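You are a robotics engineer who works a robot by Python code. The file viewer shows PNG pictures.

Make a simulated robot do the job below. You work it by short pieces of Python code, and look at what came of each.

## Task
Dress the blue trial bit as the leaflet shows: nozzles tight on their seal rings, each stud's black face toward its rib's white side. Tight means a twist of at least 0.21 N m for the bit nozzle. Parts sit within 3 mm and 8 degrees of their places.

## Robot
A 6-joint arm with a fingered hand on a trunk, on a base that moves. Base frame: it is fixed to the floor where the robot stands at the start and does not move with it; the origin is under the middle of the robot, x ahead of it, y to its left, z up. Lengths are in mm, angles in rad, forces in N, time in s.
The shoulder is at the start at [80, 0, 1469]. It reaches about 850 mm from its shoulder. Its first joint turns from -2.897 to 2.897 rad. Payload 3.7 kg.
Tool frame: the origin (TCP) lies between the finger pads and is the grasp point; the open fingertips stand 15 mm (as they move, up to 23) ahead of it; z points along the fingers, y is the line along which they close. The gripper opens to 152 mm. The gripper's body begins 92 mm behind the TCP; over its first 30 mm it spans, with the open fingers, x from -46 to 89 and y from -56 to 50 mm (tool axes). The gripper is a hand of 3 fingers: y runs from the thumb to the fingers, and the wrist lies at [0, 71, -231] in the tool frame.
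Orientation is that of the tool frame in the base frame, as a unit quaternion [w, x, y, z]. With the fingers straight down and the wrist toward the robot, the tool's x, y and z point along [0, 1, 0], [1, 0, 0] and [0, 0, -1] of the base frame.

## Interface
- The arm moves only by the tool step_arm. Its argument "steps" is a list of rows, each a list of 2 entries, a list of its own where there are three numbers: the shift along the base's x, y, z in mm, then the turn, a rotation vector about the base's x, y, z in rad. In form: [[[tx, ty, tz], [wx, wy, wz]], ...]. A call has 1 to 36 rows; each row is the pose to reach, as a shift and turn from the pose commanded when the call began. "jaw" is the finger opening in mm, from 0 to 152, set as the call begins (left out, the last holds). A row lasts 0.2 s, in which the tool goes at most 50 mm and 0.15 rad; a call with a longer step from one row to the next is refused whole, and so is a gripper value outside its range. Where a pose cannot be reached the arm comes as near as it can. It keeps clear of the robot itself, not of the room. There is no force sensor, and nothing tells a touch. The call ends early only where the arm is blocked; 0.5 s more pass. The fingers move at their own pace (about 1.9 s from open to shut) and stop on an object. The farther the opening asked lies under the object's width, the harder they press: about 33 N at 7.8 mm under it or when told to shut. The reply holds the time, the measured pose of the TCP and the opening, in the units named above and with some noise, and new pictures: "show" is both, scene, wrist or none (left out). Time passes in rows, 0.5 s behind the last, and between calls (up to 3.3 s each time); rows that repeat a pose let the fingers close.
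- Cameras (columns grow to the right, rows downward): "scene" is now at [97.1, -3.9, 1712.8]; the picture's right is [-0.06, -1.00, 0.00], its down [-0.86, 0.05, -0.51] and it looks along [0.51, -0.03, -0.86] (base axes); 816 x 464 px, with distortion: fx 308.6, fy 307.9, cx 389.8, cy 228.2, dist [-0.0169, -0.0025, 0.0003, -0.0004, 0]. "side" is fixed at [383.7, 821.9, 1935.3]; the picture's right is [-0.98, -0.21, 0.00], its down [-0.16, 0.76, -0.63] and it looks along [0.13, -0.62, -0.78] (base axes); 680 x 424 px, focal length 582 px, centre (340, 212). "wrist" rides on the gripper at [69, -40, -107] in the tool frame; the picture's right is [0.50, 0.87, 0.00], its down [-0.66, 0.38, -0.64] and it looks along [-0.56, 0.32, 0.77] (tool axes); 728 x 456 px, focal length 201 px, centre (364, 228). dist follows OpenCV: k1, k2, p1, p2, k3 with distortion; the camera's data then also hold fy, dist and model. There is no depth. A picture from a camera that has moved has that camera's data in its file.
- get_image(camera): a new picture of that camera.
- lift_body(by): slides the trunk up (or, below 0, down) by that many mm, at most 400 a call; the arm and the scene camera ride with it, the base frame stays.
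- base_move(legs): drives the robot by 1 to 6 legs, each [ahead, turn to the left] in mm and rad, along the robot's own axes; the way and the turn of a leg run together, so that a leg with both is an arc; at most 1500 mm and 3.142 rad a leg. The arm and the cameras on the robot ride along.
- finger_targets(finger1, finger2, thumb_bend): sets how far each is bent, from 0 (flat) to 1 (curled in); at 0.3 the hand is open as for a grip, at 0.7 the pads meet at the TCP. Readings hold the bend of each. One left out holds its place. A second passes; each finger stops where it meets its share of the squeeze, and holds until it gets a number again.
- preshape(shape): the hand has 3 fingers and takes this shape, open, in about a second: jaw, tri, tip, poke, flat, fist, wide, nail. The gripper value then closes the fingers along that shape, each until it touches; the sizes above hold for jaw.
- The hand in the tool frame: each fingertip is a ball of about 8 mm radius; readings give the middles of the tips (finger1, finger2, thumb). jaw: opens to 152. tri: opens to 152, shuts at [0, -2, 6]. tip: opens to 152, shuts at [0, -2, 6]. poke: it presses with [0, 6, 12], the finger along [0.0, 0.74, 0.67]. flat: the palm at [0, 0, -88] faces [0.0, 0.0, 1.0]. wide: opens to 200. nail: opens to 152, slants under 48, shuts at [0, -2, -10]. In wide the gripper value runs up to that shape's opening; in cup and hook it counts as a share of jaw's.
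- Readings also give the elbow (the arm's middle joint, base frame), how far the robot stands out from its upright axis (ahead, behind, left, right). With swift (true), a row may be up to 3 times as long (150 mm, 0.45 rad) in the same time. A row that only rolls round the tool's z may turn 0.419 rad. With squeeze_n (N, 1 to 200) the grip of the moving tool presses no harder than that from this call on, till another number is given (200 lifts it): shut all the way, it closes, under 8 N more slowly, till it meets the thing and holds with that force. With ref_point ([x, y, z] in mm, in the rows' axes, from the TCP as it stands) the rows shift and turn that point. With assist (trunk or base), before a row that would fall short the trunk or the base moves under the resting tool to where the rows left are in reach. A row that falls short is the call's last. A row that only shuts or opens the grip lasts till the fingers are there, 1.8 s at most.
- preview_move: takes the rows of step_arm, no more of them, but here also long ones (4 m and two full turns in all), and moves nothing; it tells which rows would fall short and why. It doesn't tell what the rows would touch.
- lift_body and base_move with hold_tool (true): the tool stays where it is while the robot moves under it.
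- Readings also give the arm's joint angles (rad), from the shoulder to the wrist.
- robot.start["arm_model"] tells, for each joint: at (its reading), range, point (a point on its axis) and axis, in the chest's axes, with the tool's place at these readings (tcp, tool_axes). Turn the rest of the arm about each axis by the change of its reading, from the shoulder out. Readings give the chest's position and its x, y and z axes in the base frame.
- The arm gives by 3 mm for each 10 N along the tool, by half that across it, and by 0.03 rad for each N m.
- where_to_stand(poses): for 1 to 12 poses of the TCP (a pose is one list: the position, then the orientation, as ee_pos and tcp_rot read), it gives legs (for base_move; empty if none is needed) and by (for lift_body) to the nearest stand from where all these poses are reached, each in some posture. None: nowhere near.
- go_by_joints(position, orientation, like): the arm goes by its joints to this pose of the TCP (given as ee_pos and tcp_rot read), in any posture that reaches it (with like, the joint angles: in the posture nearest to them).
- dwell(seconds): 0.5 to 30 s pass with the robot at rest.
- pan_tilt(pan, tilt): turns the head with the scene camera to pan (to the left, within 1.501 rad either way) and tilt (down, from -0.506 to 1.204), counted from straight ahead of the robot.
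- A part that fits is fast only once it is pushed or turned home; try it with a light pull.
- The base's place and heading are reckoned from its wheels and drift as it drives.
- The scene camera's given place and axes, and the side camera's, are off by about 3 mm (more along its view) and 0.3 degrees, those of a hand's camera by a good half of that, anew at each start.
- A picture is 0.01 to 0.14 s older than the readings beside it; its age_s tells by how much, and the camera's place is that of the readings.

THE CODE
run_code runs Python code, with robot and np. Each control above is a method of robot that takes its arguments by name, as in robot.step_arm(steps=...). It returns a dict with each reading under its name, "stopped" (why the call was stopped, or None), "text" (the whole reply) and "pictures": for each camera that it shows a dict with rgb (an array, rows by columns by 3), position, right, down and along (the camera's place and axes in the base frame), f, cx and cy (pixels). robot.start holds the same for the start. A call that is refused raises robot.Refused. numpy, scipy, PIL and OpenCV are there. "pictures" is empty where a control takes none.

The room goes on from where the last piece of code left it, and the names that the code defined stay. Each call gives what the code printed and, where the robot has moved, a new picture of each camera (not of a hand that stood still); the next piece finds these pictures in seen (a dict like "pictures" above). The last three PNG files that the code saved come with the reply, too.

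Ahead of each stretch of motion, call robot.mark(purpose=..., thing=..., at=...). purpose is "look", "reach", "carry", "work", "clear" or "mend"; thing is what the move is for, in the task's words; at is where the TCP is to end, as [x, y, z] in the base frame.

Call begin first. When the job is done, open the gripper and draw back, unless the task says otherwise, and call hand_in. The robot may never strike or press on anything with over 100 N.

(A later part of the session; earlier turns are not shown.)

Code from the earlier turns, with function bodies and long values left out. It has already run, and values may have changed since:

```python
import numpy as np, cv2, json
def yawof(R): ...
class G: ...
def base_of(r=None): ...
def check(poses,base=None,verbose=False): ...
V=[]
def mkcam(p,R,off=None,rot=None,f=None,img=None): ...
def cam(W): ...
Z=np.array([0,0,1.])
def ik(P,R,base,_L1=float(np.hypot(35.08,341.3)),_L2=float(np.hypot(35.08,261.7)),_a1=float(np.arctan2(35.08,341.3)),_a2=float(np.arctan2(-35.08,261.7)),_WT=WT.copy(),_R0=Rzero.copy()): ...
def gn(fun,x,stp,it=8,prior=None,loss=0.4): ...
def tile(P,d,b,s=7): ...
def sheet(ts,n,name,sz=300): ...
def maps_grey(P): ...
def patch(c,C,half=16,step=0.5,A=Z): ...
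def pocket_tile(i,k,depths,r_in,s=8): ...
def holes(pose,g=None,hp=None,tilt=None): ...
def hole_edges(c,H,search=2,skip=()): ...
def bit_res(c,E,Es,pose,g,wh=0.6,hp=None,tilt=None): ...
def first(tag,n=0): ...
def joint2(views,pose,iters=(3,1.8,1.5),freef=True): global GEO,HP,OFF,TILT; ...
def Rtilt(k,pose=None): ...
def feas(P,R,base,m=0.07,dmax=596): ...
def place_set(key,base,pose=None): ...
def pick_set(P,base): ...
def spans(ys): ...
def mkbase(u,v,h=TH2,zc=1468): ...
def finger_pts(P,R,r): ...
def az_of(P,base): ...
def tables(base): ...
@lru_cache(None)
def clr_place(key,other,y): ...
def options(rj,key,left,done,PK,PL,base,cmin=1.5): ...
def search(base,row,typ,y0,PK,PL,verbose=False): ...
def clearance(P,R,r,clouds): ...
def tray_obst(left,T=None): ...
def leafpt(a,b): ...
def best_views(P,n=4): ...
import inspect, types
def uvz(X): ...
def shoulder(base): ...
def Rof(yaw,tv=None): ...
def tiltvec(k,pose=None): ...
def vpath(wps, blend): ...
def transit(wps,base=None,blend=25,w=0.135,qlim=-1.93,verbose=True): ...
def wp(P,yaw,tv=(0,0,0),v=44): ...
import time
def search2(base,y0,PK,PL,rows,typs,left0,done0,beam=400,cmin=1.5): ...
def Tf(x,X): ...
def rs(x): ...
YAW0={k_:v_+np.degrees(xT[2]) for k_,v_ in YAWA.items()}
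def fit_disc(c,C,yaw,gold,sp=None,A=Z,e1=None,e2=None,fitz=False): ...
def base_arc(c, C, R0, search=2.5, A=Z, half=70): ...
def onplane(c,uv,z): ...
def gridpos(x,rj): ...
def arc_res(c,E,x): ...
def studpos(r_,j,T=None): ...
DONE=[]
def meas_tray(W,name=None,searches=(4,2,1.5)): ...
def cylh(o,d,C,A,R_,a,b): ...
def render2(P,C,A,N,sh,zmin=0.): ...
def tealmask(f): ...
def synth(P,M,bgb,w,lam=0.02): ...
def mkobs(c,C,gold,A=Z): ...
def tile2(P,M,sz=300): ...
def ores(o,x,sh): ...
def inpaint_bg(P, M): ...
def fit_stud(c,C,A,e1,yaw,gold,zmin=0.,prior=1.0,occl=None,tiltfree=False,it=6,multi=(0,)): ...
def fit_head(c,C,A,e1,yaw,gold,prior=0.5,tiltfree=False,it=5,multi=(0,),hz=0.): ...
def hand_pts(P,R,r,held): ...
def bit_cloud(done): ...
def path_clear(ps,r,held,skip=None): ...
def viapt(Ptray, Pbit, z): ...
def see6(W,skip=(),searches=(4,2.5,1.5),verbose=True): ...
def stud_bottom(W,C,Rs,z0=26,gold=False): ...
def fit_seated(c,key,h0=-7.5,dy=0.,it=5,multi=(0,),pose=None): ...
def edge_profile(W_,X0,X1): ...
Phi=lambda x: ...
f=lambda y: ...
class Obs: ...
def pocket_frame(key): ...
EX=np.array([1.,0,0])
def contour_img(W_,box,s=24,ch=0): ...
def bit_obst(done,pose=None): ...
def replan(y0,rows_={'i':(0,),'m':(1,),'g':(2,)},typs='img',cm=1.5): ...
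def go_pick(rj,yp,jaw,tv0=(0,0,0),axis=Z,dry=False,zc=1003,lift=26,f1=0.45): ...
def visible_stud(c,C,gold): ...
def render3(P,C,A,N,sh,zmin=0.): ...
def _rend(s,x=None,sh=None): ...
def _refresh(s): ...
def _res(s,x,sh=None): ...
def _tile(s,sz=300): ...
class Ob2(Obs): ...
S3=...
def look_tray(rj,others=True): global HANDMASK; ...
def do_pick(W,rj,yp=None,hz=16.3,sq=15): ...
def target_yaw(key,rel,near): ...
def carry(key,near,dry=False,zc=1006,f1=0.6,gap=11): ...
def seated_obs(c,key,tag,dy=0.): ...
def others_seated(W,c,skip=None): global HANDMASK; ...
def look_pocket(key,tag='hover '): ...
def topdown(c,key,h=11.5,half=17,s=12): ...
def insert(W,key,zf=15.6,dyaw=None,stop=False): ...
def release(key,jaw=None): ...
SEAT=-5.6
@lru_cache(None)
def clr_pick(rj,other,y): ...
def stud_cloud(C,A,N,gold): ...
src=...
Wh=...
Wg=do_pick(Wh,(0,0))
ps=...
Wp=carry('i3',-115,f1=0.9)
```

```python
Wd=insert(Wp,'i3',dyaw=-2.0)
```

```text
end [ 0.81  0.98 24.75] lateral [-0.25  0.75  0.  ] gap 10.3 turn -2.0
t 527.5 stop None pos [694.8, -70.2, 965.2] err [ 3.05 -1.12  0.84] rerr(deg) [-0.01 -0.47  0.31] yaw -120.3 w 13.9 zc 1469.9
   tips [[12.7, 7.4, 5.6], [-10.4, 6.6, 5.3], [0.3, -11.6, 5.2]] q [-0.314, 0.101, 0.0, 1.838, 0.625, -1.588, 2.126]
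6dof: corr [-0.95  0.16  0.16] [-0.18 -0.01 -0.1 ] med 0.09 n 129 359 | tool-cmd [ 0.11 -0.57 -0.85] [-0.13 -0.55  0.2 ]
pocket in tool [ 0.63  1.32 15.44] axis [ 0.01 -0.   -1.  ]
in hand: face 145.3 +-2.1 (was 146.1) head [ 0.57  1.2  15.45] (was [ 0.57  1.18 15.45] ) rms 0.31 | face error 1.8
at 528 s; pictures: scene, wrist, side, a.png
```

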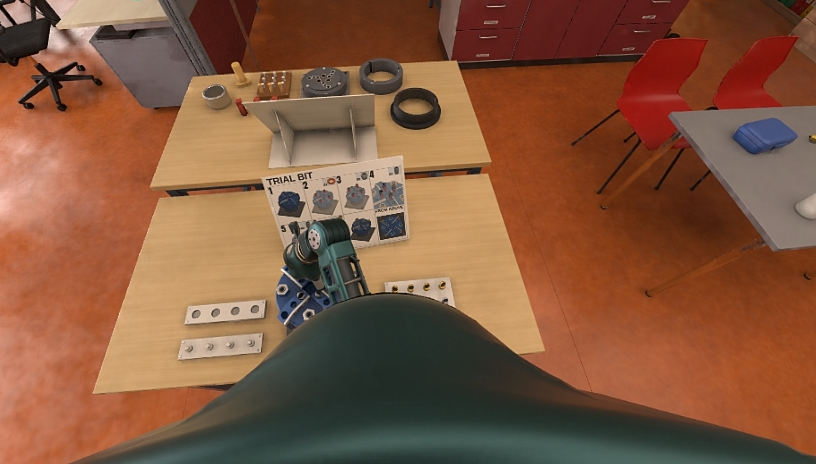

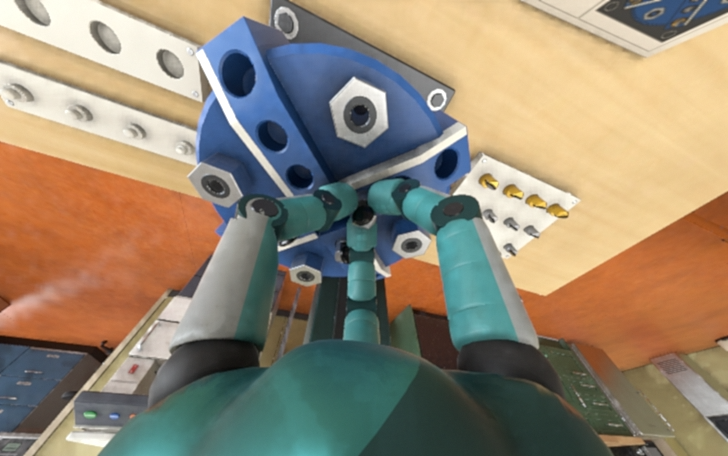

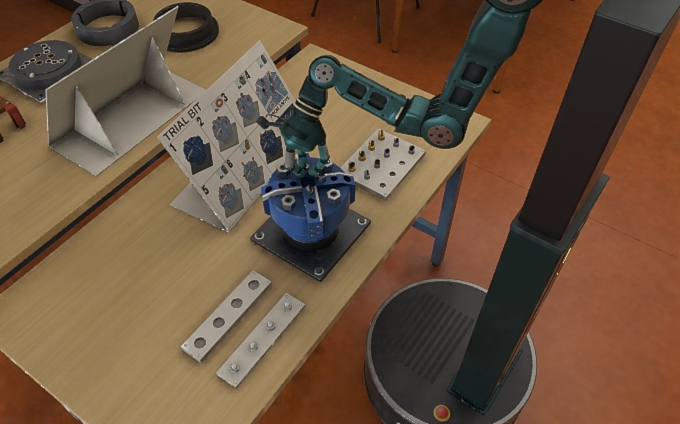

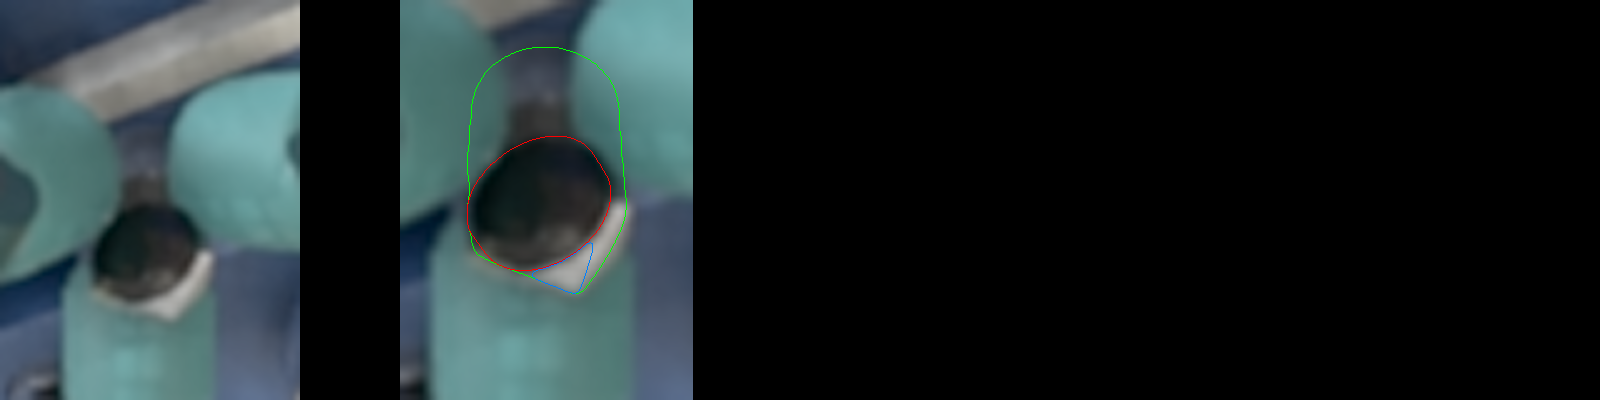

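```python
Wr=release('i3')
PLN=replan(round(G.yaw))
for y in range(-124,-90,4): print(y,round(clr_pick((0,3),(1,3),y),1),[round(clr_place('i0',o,(y-9)%120),1) for o in DONE])
```

```text
t 528.5 stop None pos [694.8, -70.3, 965.1] err [ 3.05 -1.22  0.74] rerr(deg) [-0.01 -0.47  0.31] yaw -120.3 w 21.5 zc 1469.9
   tips [[14.8, 8.7, 5.7], [-13.8, 8.1, 5.1], [-0.2, -16.1, 4.7]] q [-0.312, 0.101, 0.0, 1.838, 0.625, -1.588, 2.124]
6dof: corr [-0.94  0.22  0.21] [-0.23 -0.03 -0.08] med 0.09 n 117 370 | tool-cmd [ 0.08 -0.61 -0.98] [-0.18 -0.55  0.22]
pocket in tool [ 0.63  1.26 15.31]
SEATED i3 face err -0.1 +-2.4 off [ 0.2 -0.3  0. ] rms 0.35 [136.  90.  41.  12.   0.  19.  54. 104. 166.]
cost 1786
    (0, 3) i0 -104 -112 5.6 5.6
    (1, 1) m0 -146 -152 5.5 5.8
    (1, 0) m3 -66 128 3.6 2.7
    (1, 2) m1 104 166 9.0 4.5
    (1, 3) m2 20 152 5.1 4.5
    (2, 2) g3 40 -110 5.6 9.0
    (2, 0) g1 -144 -74 4.3 9.0
    (2, 1) g0 -98 -150 9.0 9.0
    (2, 3) g2 -220 -114 9.0 8.2
-124 17.2 [np.float64(25.4), np.float64(-2.2), np.float64(15.4)]
-120 14.7 [np.float64(23.3), np.float64(-1.2), np.float64(16.9)]
-116 12.3 [np.float64(21.2), np.float64(-0.1), np.float64(18.5)]
-112 9.9 [np.float64(19.4), np.float64(1.4), np.float64(19.9)]
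-108 7.7 [np.float64(17.8), np.float64(3.2), np.float64(21.4)]
-104 5.6 [np.float64(16.3), np.float64(5.1), np.float64(21.9)]
-100 3.8 [np.float64(15.0), np.float64(7.2), np.float64(20.2)]
-96 2.5 [np.float64(14.2), np.float64(9.4), np.float64(18.1)]
-92 1.3 [np.float64(13.6), np.float64(11.5), np.float64(16.1)]
at 529 s; pictures: scene, wrist, side, b.png
```

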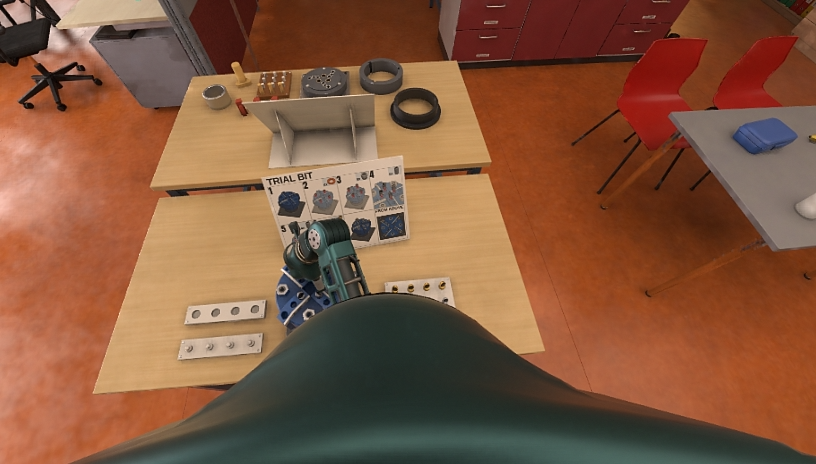

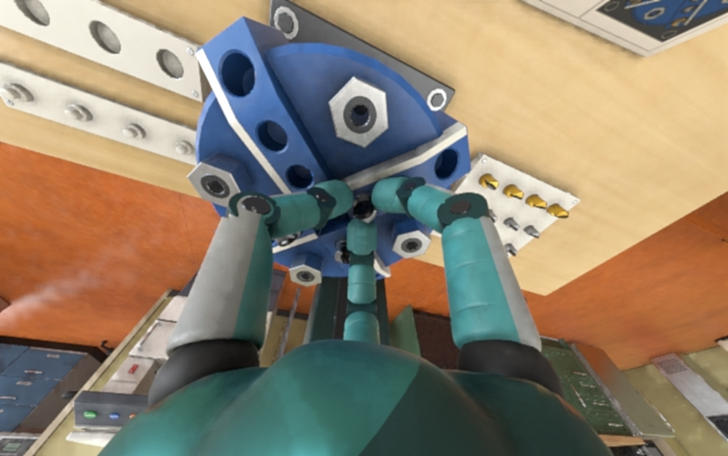

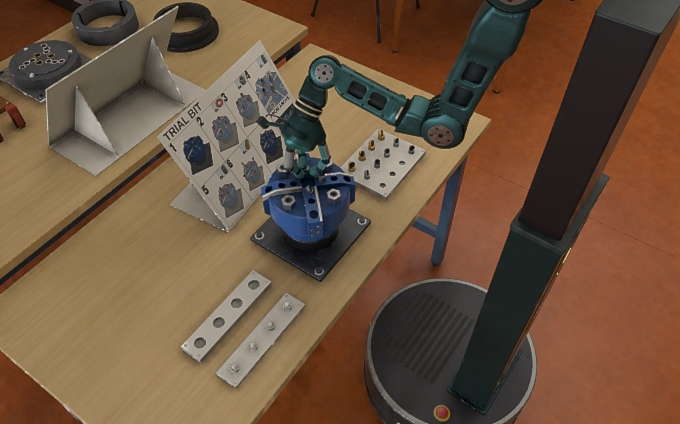

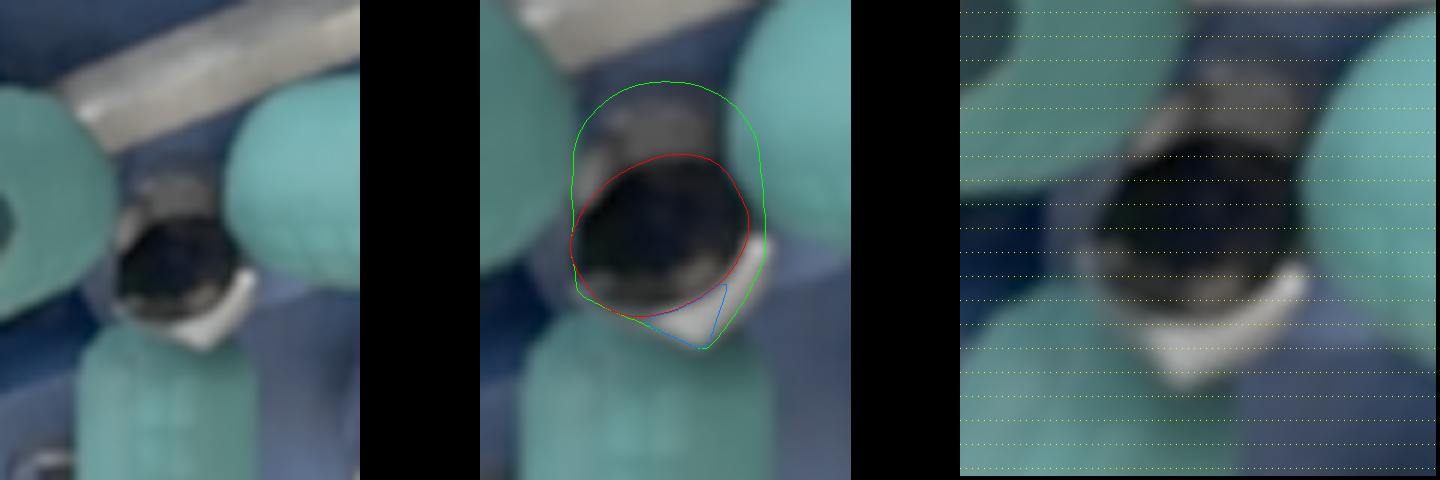

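```python
Wh=go_pick((0,3),-103,22)
```

```text
rows 13 relief 14 margin 0.07 max dq 0.27 reach 552
clear [1, 5, 10, 28, 34, 49, 68, 87, 84, 65, 34, 17, 10]
margin [0.39, 0.32, 0.24, 0.16, 0.09, 0.08, 0.08, 0.08, 0.08, 0.07, 0.08, 0.07, 0.09]
t 531.6 stop None pos [476.7, -366.2, 818.3] err [ 0.85 -1.41 -0.4 ] rerr(deg) [ 0.18 -0.48  0.37] yaw -102.6 w 22.8 zc 1469.9
   tips [[16.2, 8.8, 5.9], [-15.7, 9.0, 6.2], [0.1, -18.3, 5.9]] q [0.798, 0.237, 0.0, 1.089, 0.394, -1.915, 0.602]
tray shift [-0.75 -0.09 -0.02] rot 0.10 rms 0.16 [(0, 1), (0, 2), (0, 3), (1, 2), (1, 3), (2, 3)] | pose err [-0.87 -1.34 -0.71] | ee err [ 0.85 -1.41 -0.4 ]
   (0, 3) yaw 123.4 +-3.3 (was 122) off [-0.4 -1. ] rms 0.51
   (1, 2) yaw 138.1 +-1.9 (was 141) off [ 0.5 -0.4] rms 0.89
   (1, 3) yaw 159.1 +-2.3 (was 161) off [ 0.3 -0.5] rms 0.75
   (2, 3) yaw 183.6 +-1.1 (was 188) off [ 0.2 -0.2] rms 2.01
stud in tool [-0.21 -0.98 42.31]
at 532 s; pictures: scene, wrist, side, a.png
```

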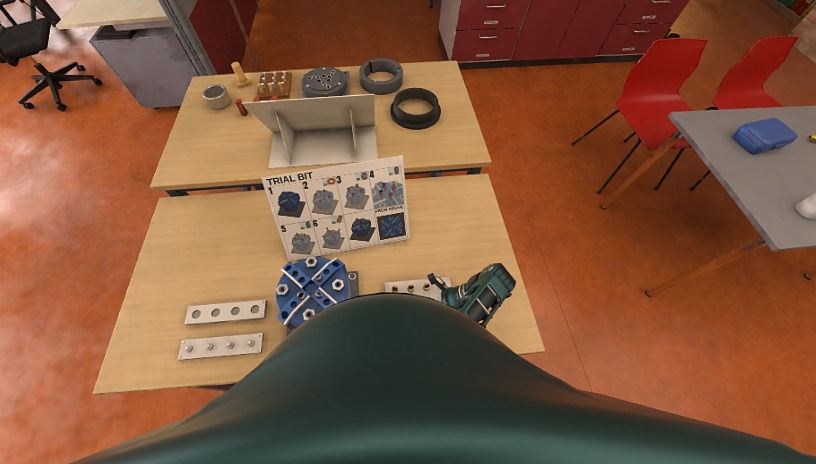

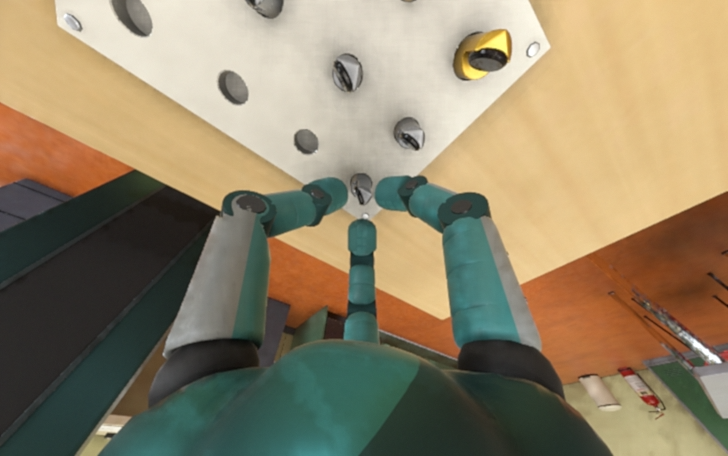

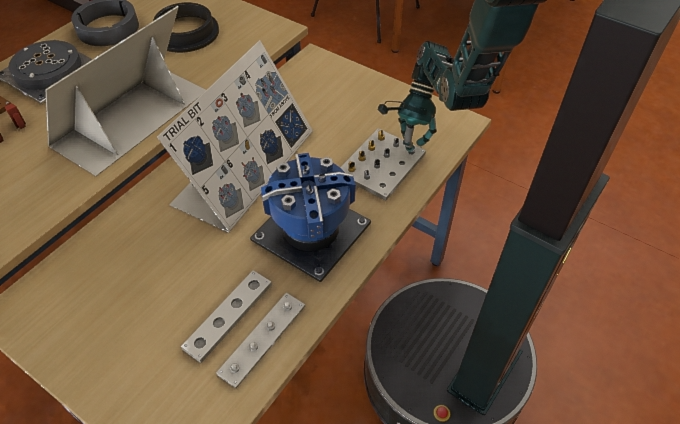

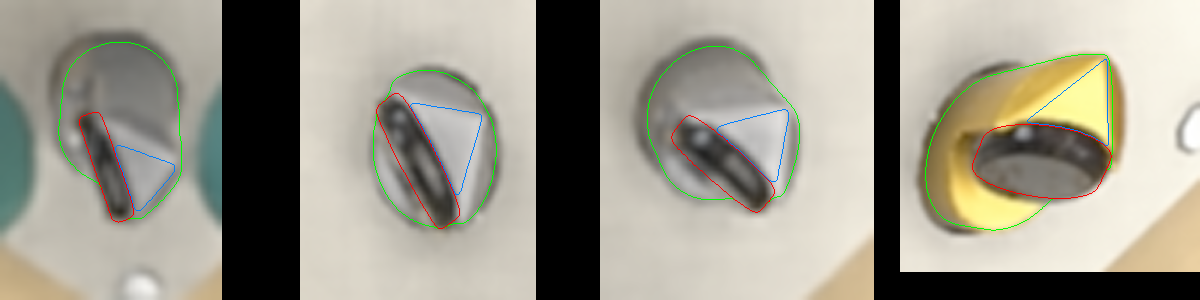

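```python
YAW0.update({(0,3):122.5,(1,2):138.5,(1,3):160,(2,3):186})
Wg=do_pick(Wh,(0,3))
if Wg is not None:
    for f1 in (0.6,1.0,2.0): ps=carry('i0',-112,dry=True,f1=f1)
```

```text
shift [  0.19   1.41 -26.01]
tray shift [ 0.68 -0.06 -0.72] rot 0.12 rms 0.22 [(0, 1), (0, 2), (0, 3), (1, 2), (1, 3), (2, 3)] | pose err [ 0.93 -1.   -1.58] | ee err [ 1.27 -1.12 -0.89]
stud in tool [-0.15  0.7  16.13]
t 534.0 stop None pos [477.2, -364.6, 791.6] err [ 1.17 -1.22 -1.09] rerr(deg) [ 0.16 -0.6   0.37] yaw -102.6 w 13.1 zc 1469.9
   tips [[10.7, 5.7, 6.2], [-12.2, 7.7, 6.2], [-0.1, -12.4, 5.2]] q [0.794, 0.276, 0.0, 0.922, 0.382, -1.792, 0.555]
tray shift [ 0.66 -0.12 -0.79] rot 0.15 rms 0.20 [(0, 1), (0, 2), (1, 2), (1, 3), (2, 3)] | pose err [ 0.85 -1.11 -1.79] | ee err [ 1.17 -1.22 -1.09]
stud in tool [-0.01  0.64 16.  ]
in hand: face 230.7 +-3.3 (expected 225.1) head [-1.44  0.58 16.  ] rms 0.58
rows 15 relief 14 margin 0.08 max dq 0.28 reach 567
yaw -103.0 -> -117.6 clear [9, 12, 23, 39, 48, 69, 90, 74, 58, 43, 20, 19, 3, 12, 5]
margin [0.19, 0.14, 0.1, 0.08, 0.08, 0.08, 0.08, 0.08, 0.08, 0.11, 0.17, 0.23, 0.3, 0.39, 0.41]
rows 15 relief 12 margin 0.08 max dq 0.28 reach 567
yaw -103.0 -> -117.6 clear [9, 12, 23, 39, 48, 69, 90, 74, 58, 43, 20, 19, 3, 12, 5]
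margin [0.19, 0.14, 0.1, 0.08, 0.08, 0.08, 0.08, 0.09, 0.09, 0.11, 0.16, 0.23, 0.31, 0.39, 0.41]
rows 15 relief 9 margin 0.08 max dq 0.28 reach 567
yaw -103.0 -> -117.6 clear [9, 12, 23, 40, 48, 69, 91, 75, 58, 43, 20, 19, 3, 12, 5]
margin [0.19, 0.14, 0.09, 0.08, 0.08, 0.08, 0.09, 0.11, 0.14, 0.18, 0.23, 0.28, 0.33, 0.39, 0.41]
at 534 s; pictures: scene, wrist, side, b.png
```

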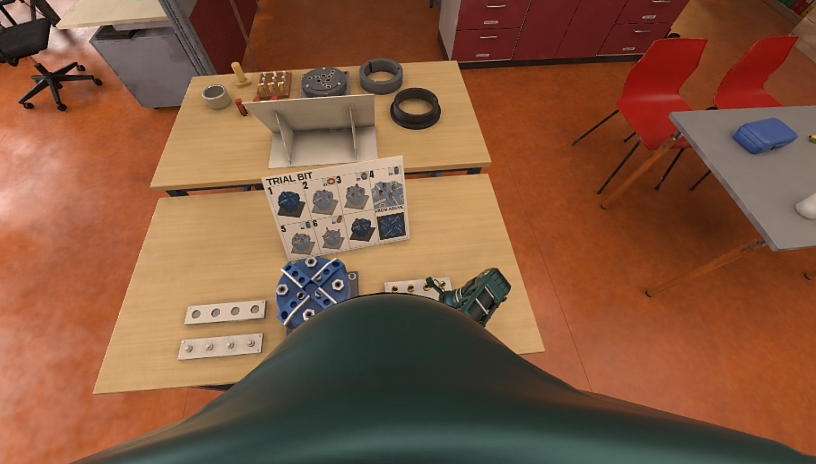

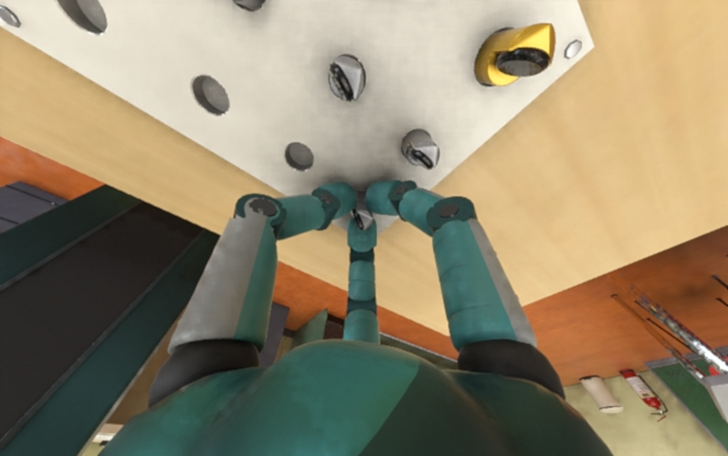

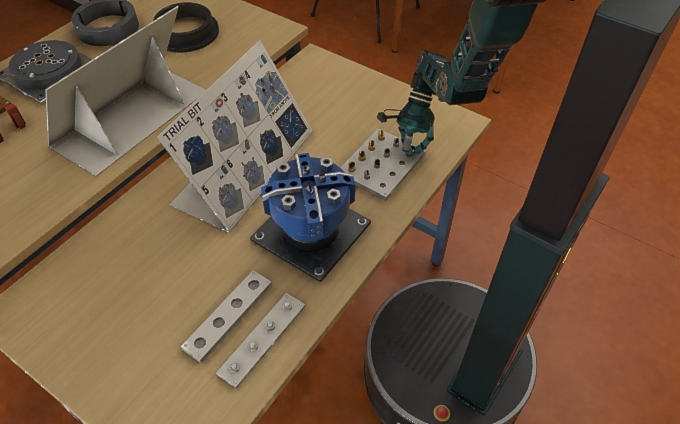

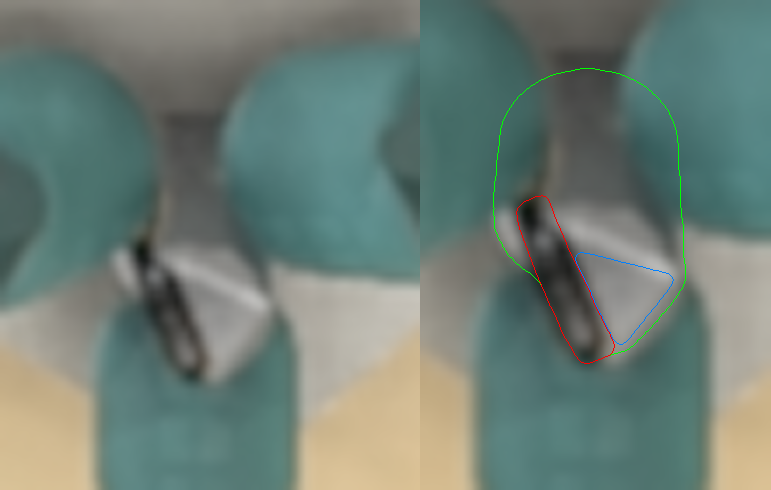

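```python
G.held['rel']=228.
Wp=carry('i0',-112,f1=1.0,zc=1012,gap=13)
```

```text
rows 15 relief 14 margin 0.08 max dq 0.28 reach 567
yaw -103.0 -> -114.9 clear [9, 12, 23, 40, 49, 71, 93, 76, 62, 47, 24, 21, 6, 13, 7]
margin [0.19, 0.14, 0.1, 0.08, 0.08, 0.08, 0.08, 0.08, 0.08, 0.11, 0.16, 0.21, 0.27, 0.36, 0.38]
t 537.5 stop None pos [711.2, -29.7, 986.5] err [ 0.8  -0.73  0.13] rerr(deg) [ 0.21 -0.63  0.28] yaw -114.6 w 13.0 zc 1469.9
   tips [[10.7, 5.7, 6.2], [-12.2, 7.7, 6.2], [-0.1, -12.4, 5.2]] q [-0.426, 0.18, 0.0, 1.82, 0.623, -1.63, 2.169]
6dof: corr [-0.42  0.36  0.24] [ 0.09 -0.04 -0.11] med 0.10 n 131 333 | tool-cmd [-1.44 -0.13 -0.41] [ 0.24 -0.59  0.1 ]
pocket in tool [ 0.95  0.22 37.89] axis [ 0.01 -0.01 -1.  ]
in hand: face 229.4 +-2.9 (was 228.0) head [-1.57  0.89 16.  ] (was [-1.44  0.58 16.  ] ) rms 0.40 | face error 1.5
end of stud [25.9 25.7 25.4 25.3 25.2 25.  24.6] expected 24.2
   seated i2 face err -3.9 +-3.4 off [ 0.4 -0.  -0.2] rms 0.57 view az 80 el 44
at 537 s; pictures: scene, wrist, side, a.png
```

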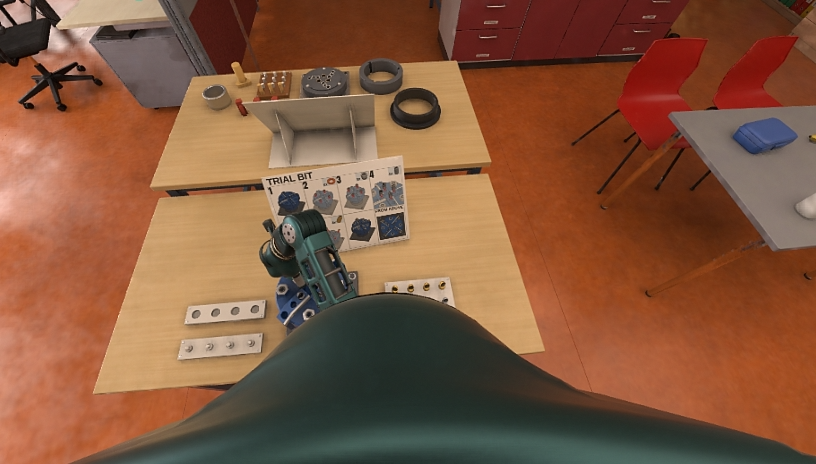

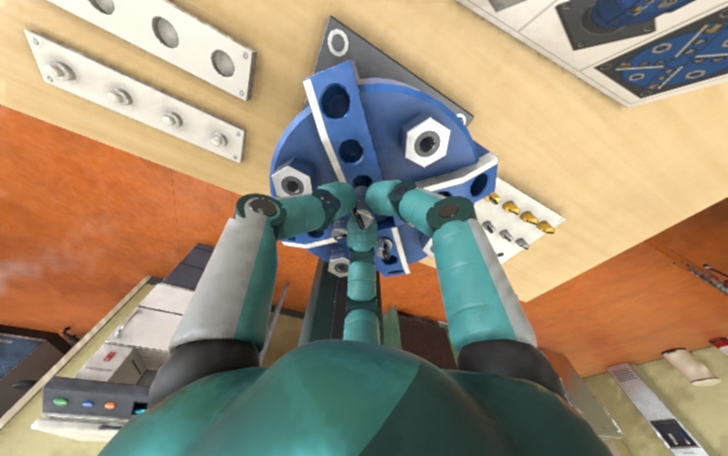

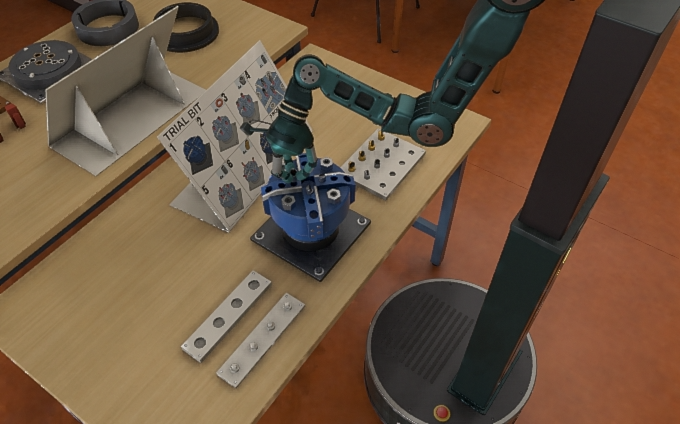

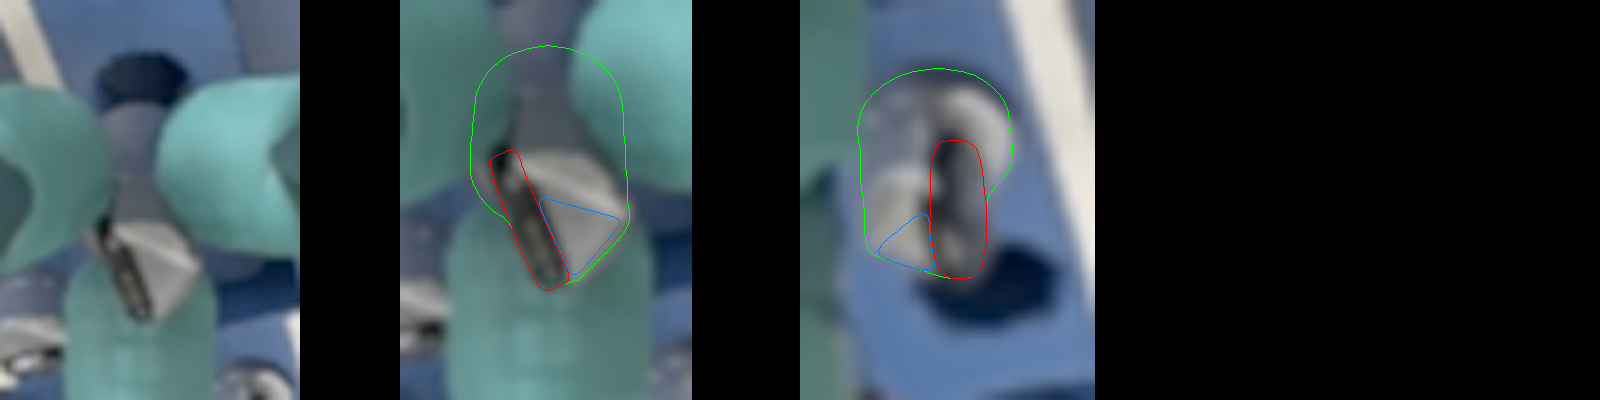

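```python
src=inspect.getsource(insert).replace("zc=np.median(stud_bottom(W,b,S3[g][0],h['t'][2]+8.5));","zs=stud_bottom(W,b,S3[g][0],h['t'][2]+8.5); zc=np.median(zs); ac=np.clip(np.polyfit(np.tan(np.radians([-24,-16,-8,0,8,16,24])),zs,1)[0]/1.85,-1.2,1.2); b=b+0.5*ac*np.array([0.486,0.874,0]);")
exec(src); SRC_insert=src
Wd=insert(Wp,'i0',dyaw=0)
```

```text
end [-0.02  0.45 25.3 ] lateral [ 1.11 -0.15  0.  ] gap 12.6 turn 0.0
t 539.1 stop None pos [712.0, -30.5, 965.1] err [ 0.49 -1.38  1.01] rerr(deg) [ 0.21 -0.63  0.28] yaw -114.6 w 13.4 zc 1469.4
   tips [[10.7, 5.7, 6.2], [-12.2, 7.7, 6.2], [-0.1, -12.4, 5.2]] q [-0.424, 0.168, 0.0, 1.749, 0.623, -1.564, 2.121]
6dof: corr [-1.64  1.53  0.09] [ 0.23 -0.03 -0.26] med 0.09 n 111 279 | tool-cmd [-0.87 -0.55 -0.3 ] [ 0.33 -0.68  0.06]
pocket in tool [-0.65  0.26 15.7 ] axis [ 0.01 -0.01 -1.  ]
in hand: face 228.9 +-2.9 (was 229.4) head [-1.72  1.06 16.  ] (was [-1.57  0.89 16.  ] ) rms 0.40 | face error 0.9
at 539 s; pictures: scene, wrist, side, a.png
```

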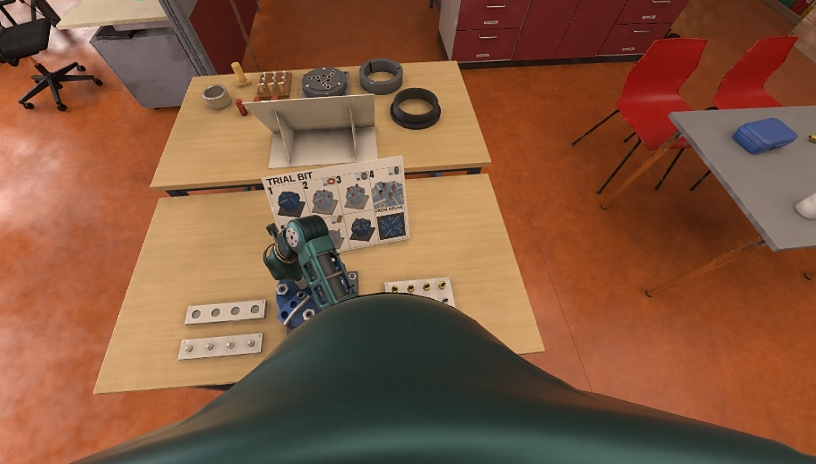

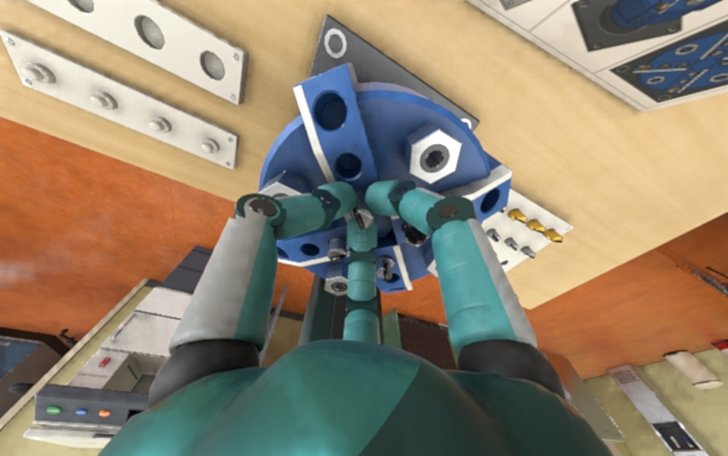

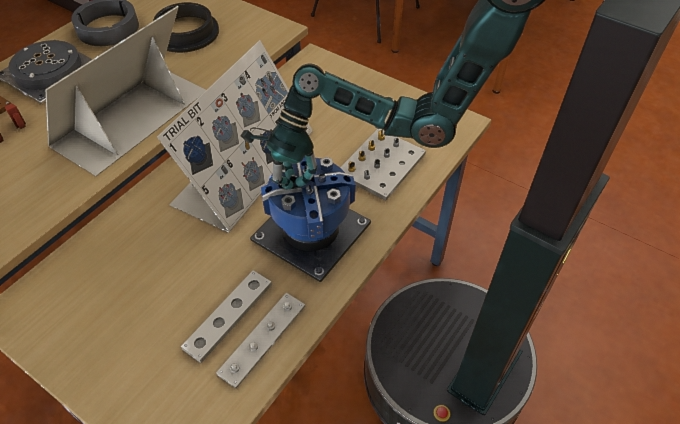

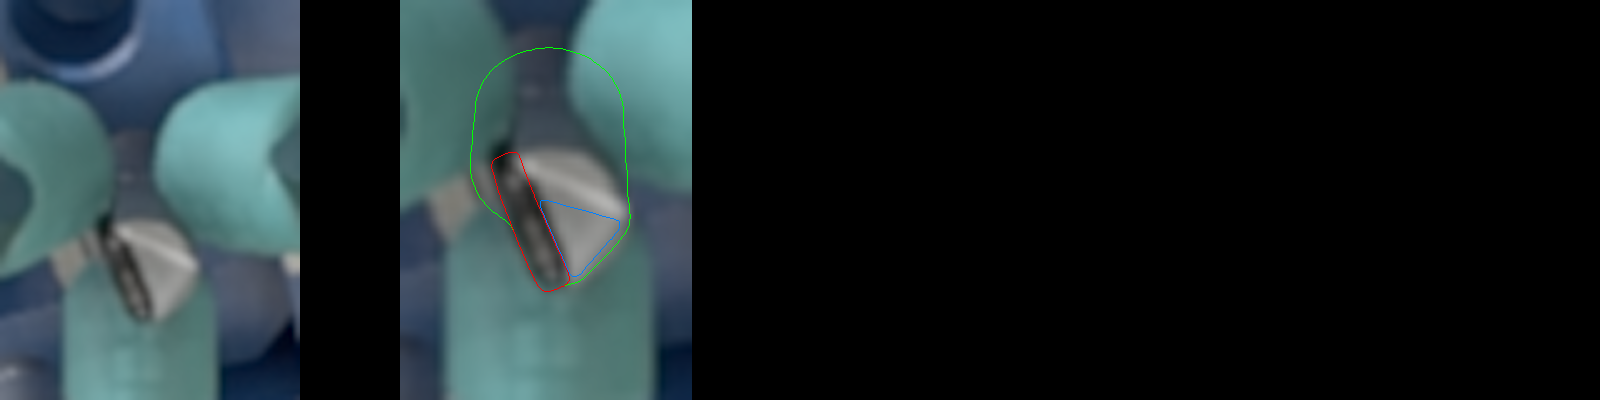

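```python
Wr=release('i0',jaw=20)
```

```text
t 540.1 stop None pos [712.7, -31.0, 964.6] err [ 1.19 -1.88  0.51] rerr(deg) [ 0.21 -0.63  0.28] yaw -114.6 w 18.2 zc 1469.4
   tips [[12.2, 6.6, 6.0], [-13.5, 8.0, 5.3], [0.3, -15.8, 5.0]] q [-0.422, 0.169, 0.0, 1.747, 0.623, -1.562, 2.119]
6dof: corr [-1.73  1.39 -0.11] [ 0.31 -0.13 -0.33] med 0.10 n 106 266 | tool-cmd [ 0.19 -0.81 -0.45] [ 0.42 -0.81  0.02]
pocket in tool [-1.75  0.51 15.55]
SEATED i0 face err 2.4 +-3.8 off [-0.3 -0.  -0.3] rms 0.54 [83. 45. 28. 11.  0.  1. 27. 53. 85.]
at 540 s; pictures: scene, wrist, side, b.png
```

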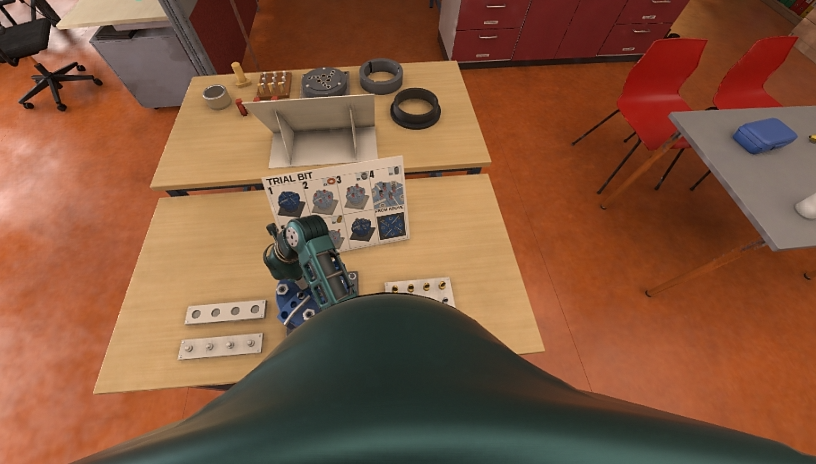

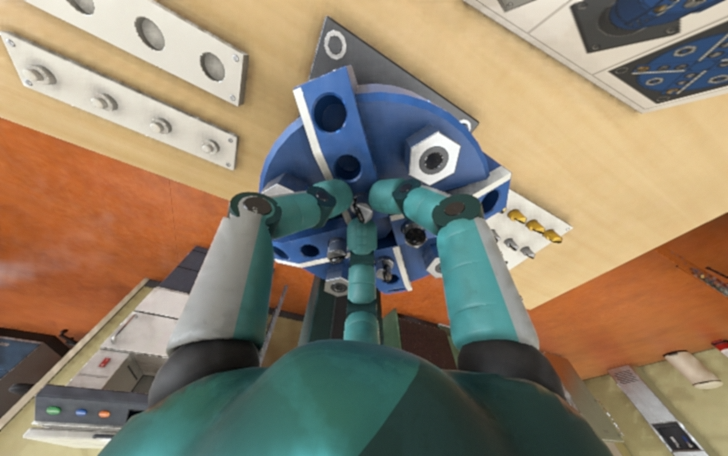

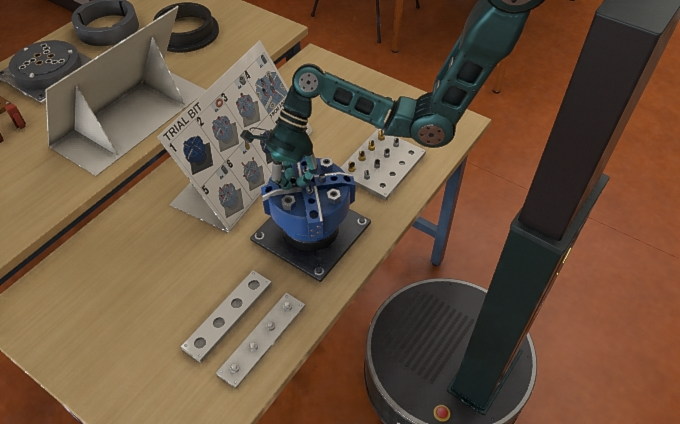

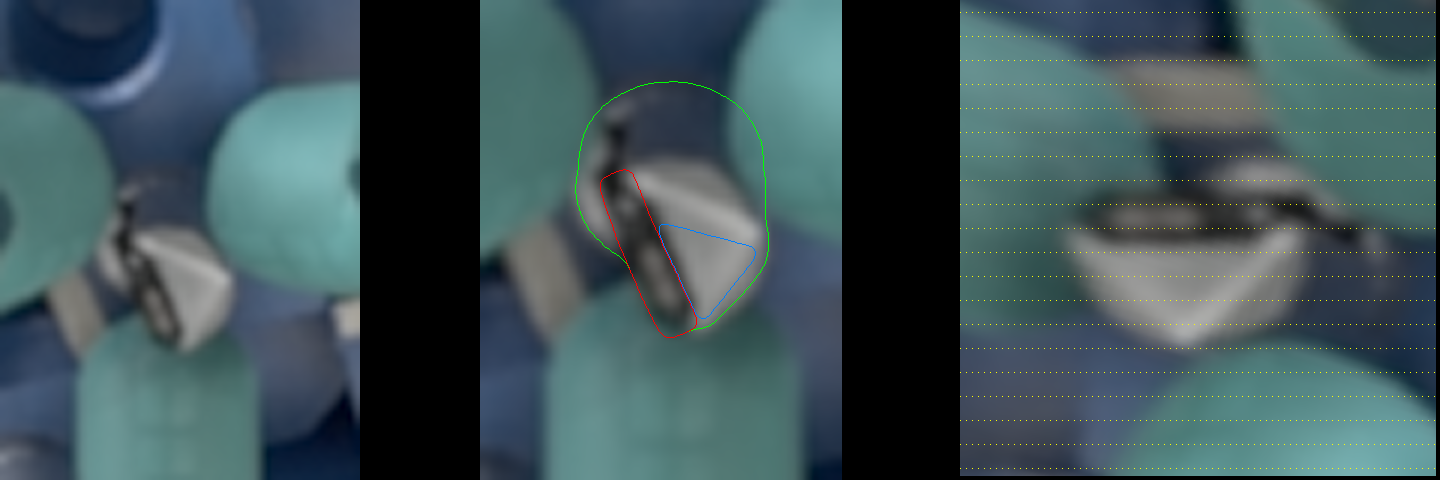

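```python
def Vt(tag): return [W for W in V if W['tag']==tag][-1]
def tray_g(W): return lambda rj:gridpos(np.r_[W['tray'][:4],50,50],rj)
S3['s']=np.array([7.85,10.3,6.94,18.4,3.05,3.0,0.19,21.3,7.9,7.4,0.6]); S3['g']=np.array([9.35,10.7,8.53,20.1,2.95,3.0,0.18,23.5,9.3,8.6,0.6])
OB=[]
for tag,lst in (('hover 01 b',[(0,3),(1,3),(0,1),(2,3),(2,0)]),('hover 02b',[(0,3),(2,3)]),('hover 03',[(0,3),(1,2),(1,3),(2,3)]),('at 03',[(1,2),(1,3),(2,3)]),('at 01',[(0,3),(1,3),(2,3)]),('hover 00',[(2,2)])):
    W_=Vt(tag)
    for rj in lst: o=Ob2(cam(W_),tray_g(W_)(rj),Z,EX,YAW0[rj],rj[0]==2,head=True,prior=3,tag=tag+str(rj)); OB.append(o)
for tag,key,y in (('hover i1','i2',2),('deep i1','i2',2),('released i1','i1',0),('released i0','i0',2),('released i3','i3',0),('released i2 b','i2',2)):
    W_=Vt(tag); C,A,e1=pocket_frame(key); OB.append(Ob2(mkcam(*W_['p6'],img=W_['f32']),C+SEAT*A,A,e1,y,False,head=True,zmin=-SEAT,prior=3,zprior=3,tag=tag+' '+key))
t0=time.time()
for it in range(3):
    for o in OB: o.fit(1,3)
    for ty in 'sg':
        os_=[o for o in OB if o.gold==(ty=='g')]; idx=[2,3,4,5,6,7,8,9,10]; s0=S3[ty].copy()
        def full(y): z=s0.copy(); z[idx]=y; return z
        y,rms=gn(lambda y:np.concatenate([o.res(o.x,full(y)) for o in os_]),s0[idx],np.array([.2,.3,.2,.2,.025,.4,.25,.3,.06]),it=2,loss=0.35); S3[ty]=full(y)
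    print(S3['s'].round(2),S3['g'].round(2),round(time.time()-t0))
for o in OB: o.fit(1,4); print(o.tag,o.x.round(1))
sheet([o.tile() for o in OB],6,'a.png',300); print(time.time()-t0)
```

```text
[ 7.85 10.3   6.92 18.5   3.18  3.27  0.19 21.33  7.99  7.28  0.65] [ 9.35 10.7   8.47 20.19  3.03  3.17  0.19 23.54  9.23  8.29  0.71] 84
[ 7.85 10.3   6.91 18.5   3.26  3.39  0.19 21.28  7.94  7.07  0.79] [ 9.35 10.7   8.41 20.26  3.11  3.3   0.2  23.52  9.15  8.03  0.8 ] 158
[ 7.85 10.3   6.9  18.51  3.31  3.48  0.18 21.16  7.9   6.94  0.98] [ 9.35 10.7   8.37 20.31  3.16  3.36  0.21 23.45  9.09  7.82  0.91] 230
hover 01 b(0, 3) [  0.   -0.2 123. ]
hover 01 b(1, 3) [  0.4  -0.3 161.8]
hover 01 b(0, 1) [  0.3   0.2 165.7]
hover 01 b(2, 3) [  0.  -0. 190.]
hover 01 b(2, 0) [ -0.5  -0.1 129.3]
hover 02b(0, 3) [  0.   -0.2 121. ]
hover 02b(2, 3) [ -0.3   0.4 193.3]
hover 03(0, 3) [  0.   -0.8 122.3]
hover 03(1, 2) [  0.3  -0.7 138.4]
hover 03(1, 3) [  0.4  -0.4 158.9]
hover 03(2, 3) [  0.2  -0.3 183.8]
at 03(1, 2) [  0.2  -0.7 138.2]
at 03(1, 3) [  0.3  -0.4 158.2]
at 03(2, 3) [  0.1  -0.3 184.1]
at 01(0, 3) [  0.1  -0.5 123.2]
at 01(1, 3) [  0.5  -0.5 162.5]
at 01(2, 3) [  0.1   0.  189.4]
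hover 00(2, 2) [ -0.5   1.  178.8]
hover i1 i2 [ 0.6 -0.7  3.1  2. ]
deep i1 i2 [ 0.8 -0.8  2.7  2.6]
released i1 i1 [-0.1  0.4 -2.1 -0. ]
released i0 i0 [-0.5 -1.2  1.7  0. ]
released i3 i3 [ 0.3 -0.3 -1.1 -0. ]
released i2 b i2 [ 0.7 -0.1 -1.5  0.1]
266.21733570098877
at 540 s; pictures: a.png
```

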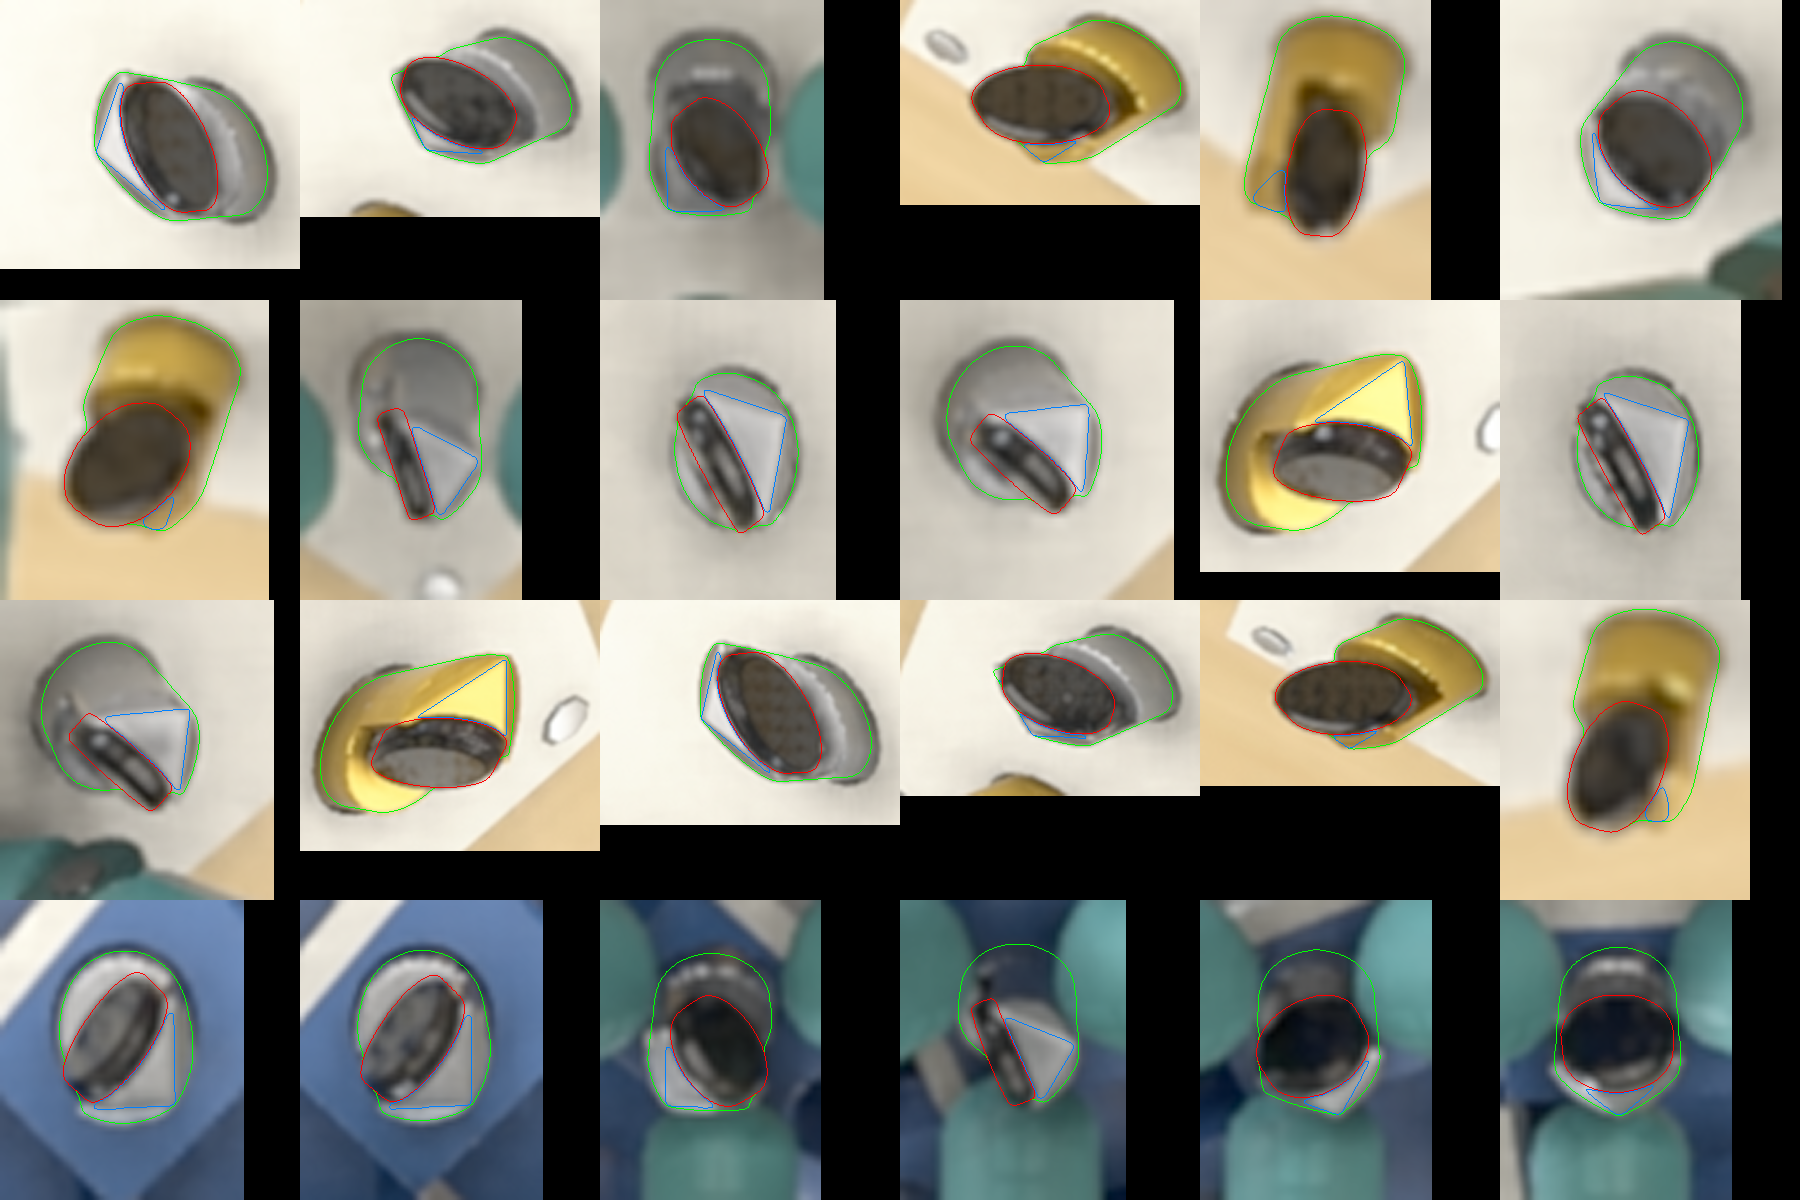

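```python
for td in (2.4,2.8):
    S3['s']=np.array([7.85,10.3,6.97,18.42,td+0.05,td,0.19,21.2,7.9,7.0,0.9]); S3['g']=np.array([9.35,10.7,8.5,20.1,td+0.05,td,0.19,23.5,9.2,8.0,0.85])
    out={}
    for o in OB:
        o.fit(1,4); out.setdefault(o.tag[-6:] if o.tag[-1]==')' else o.tag[-2:],[]).append(round(float(o.x[2]),1))
    print(td,out)
```

```text
2.4 {'(0, 3)': [123.1, 121.4, 120.4, 123.2], '(1, 3)': [158.8, 157.3, 156.4, 159.4], '(0, 1)': [167.9], '(2, 3)': [187.3, 190.9, 183.1, 183.4, 187.5], '(2, 0)': [133.1], '(1, 2)': [138.1, 138.2], '(2, 2)': [175.6], 'i2': [3.9, 3.6, -1.3], 'i1': [-1.6], 'i0': [4.4], 'i3': [-2.5]}
2.8 {'(0, 3)': [123.0, 121.6, 119.6, 123.2], '(1, 3)': [157.4, 157.4, 156.5, 159.1], '(0, 1)': [167.2], '(2, 3)': [188.2, 192.2, 183.0, 183.1, 188.0], '(2, 0)': [132.0], '(1, 2)': [138.6, 138.5], '(2, 2)': [176.5], 'i2': [3.6, 3.4, -1.5], 'i1': [-0.4], 'i0': [4.3], 'i3': [-2.2]}
at 540 s; pictures: none, as the robot has not moved
```

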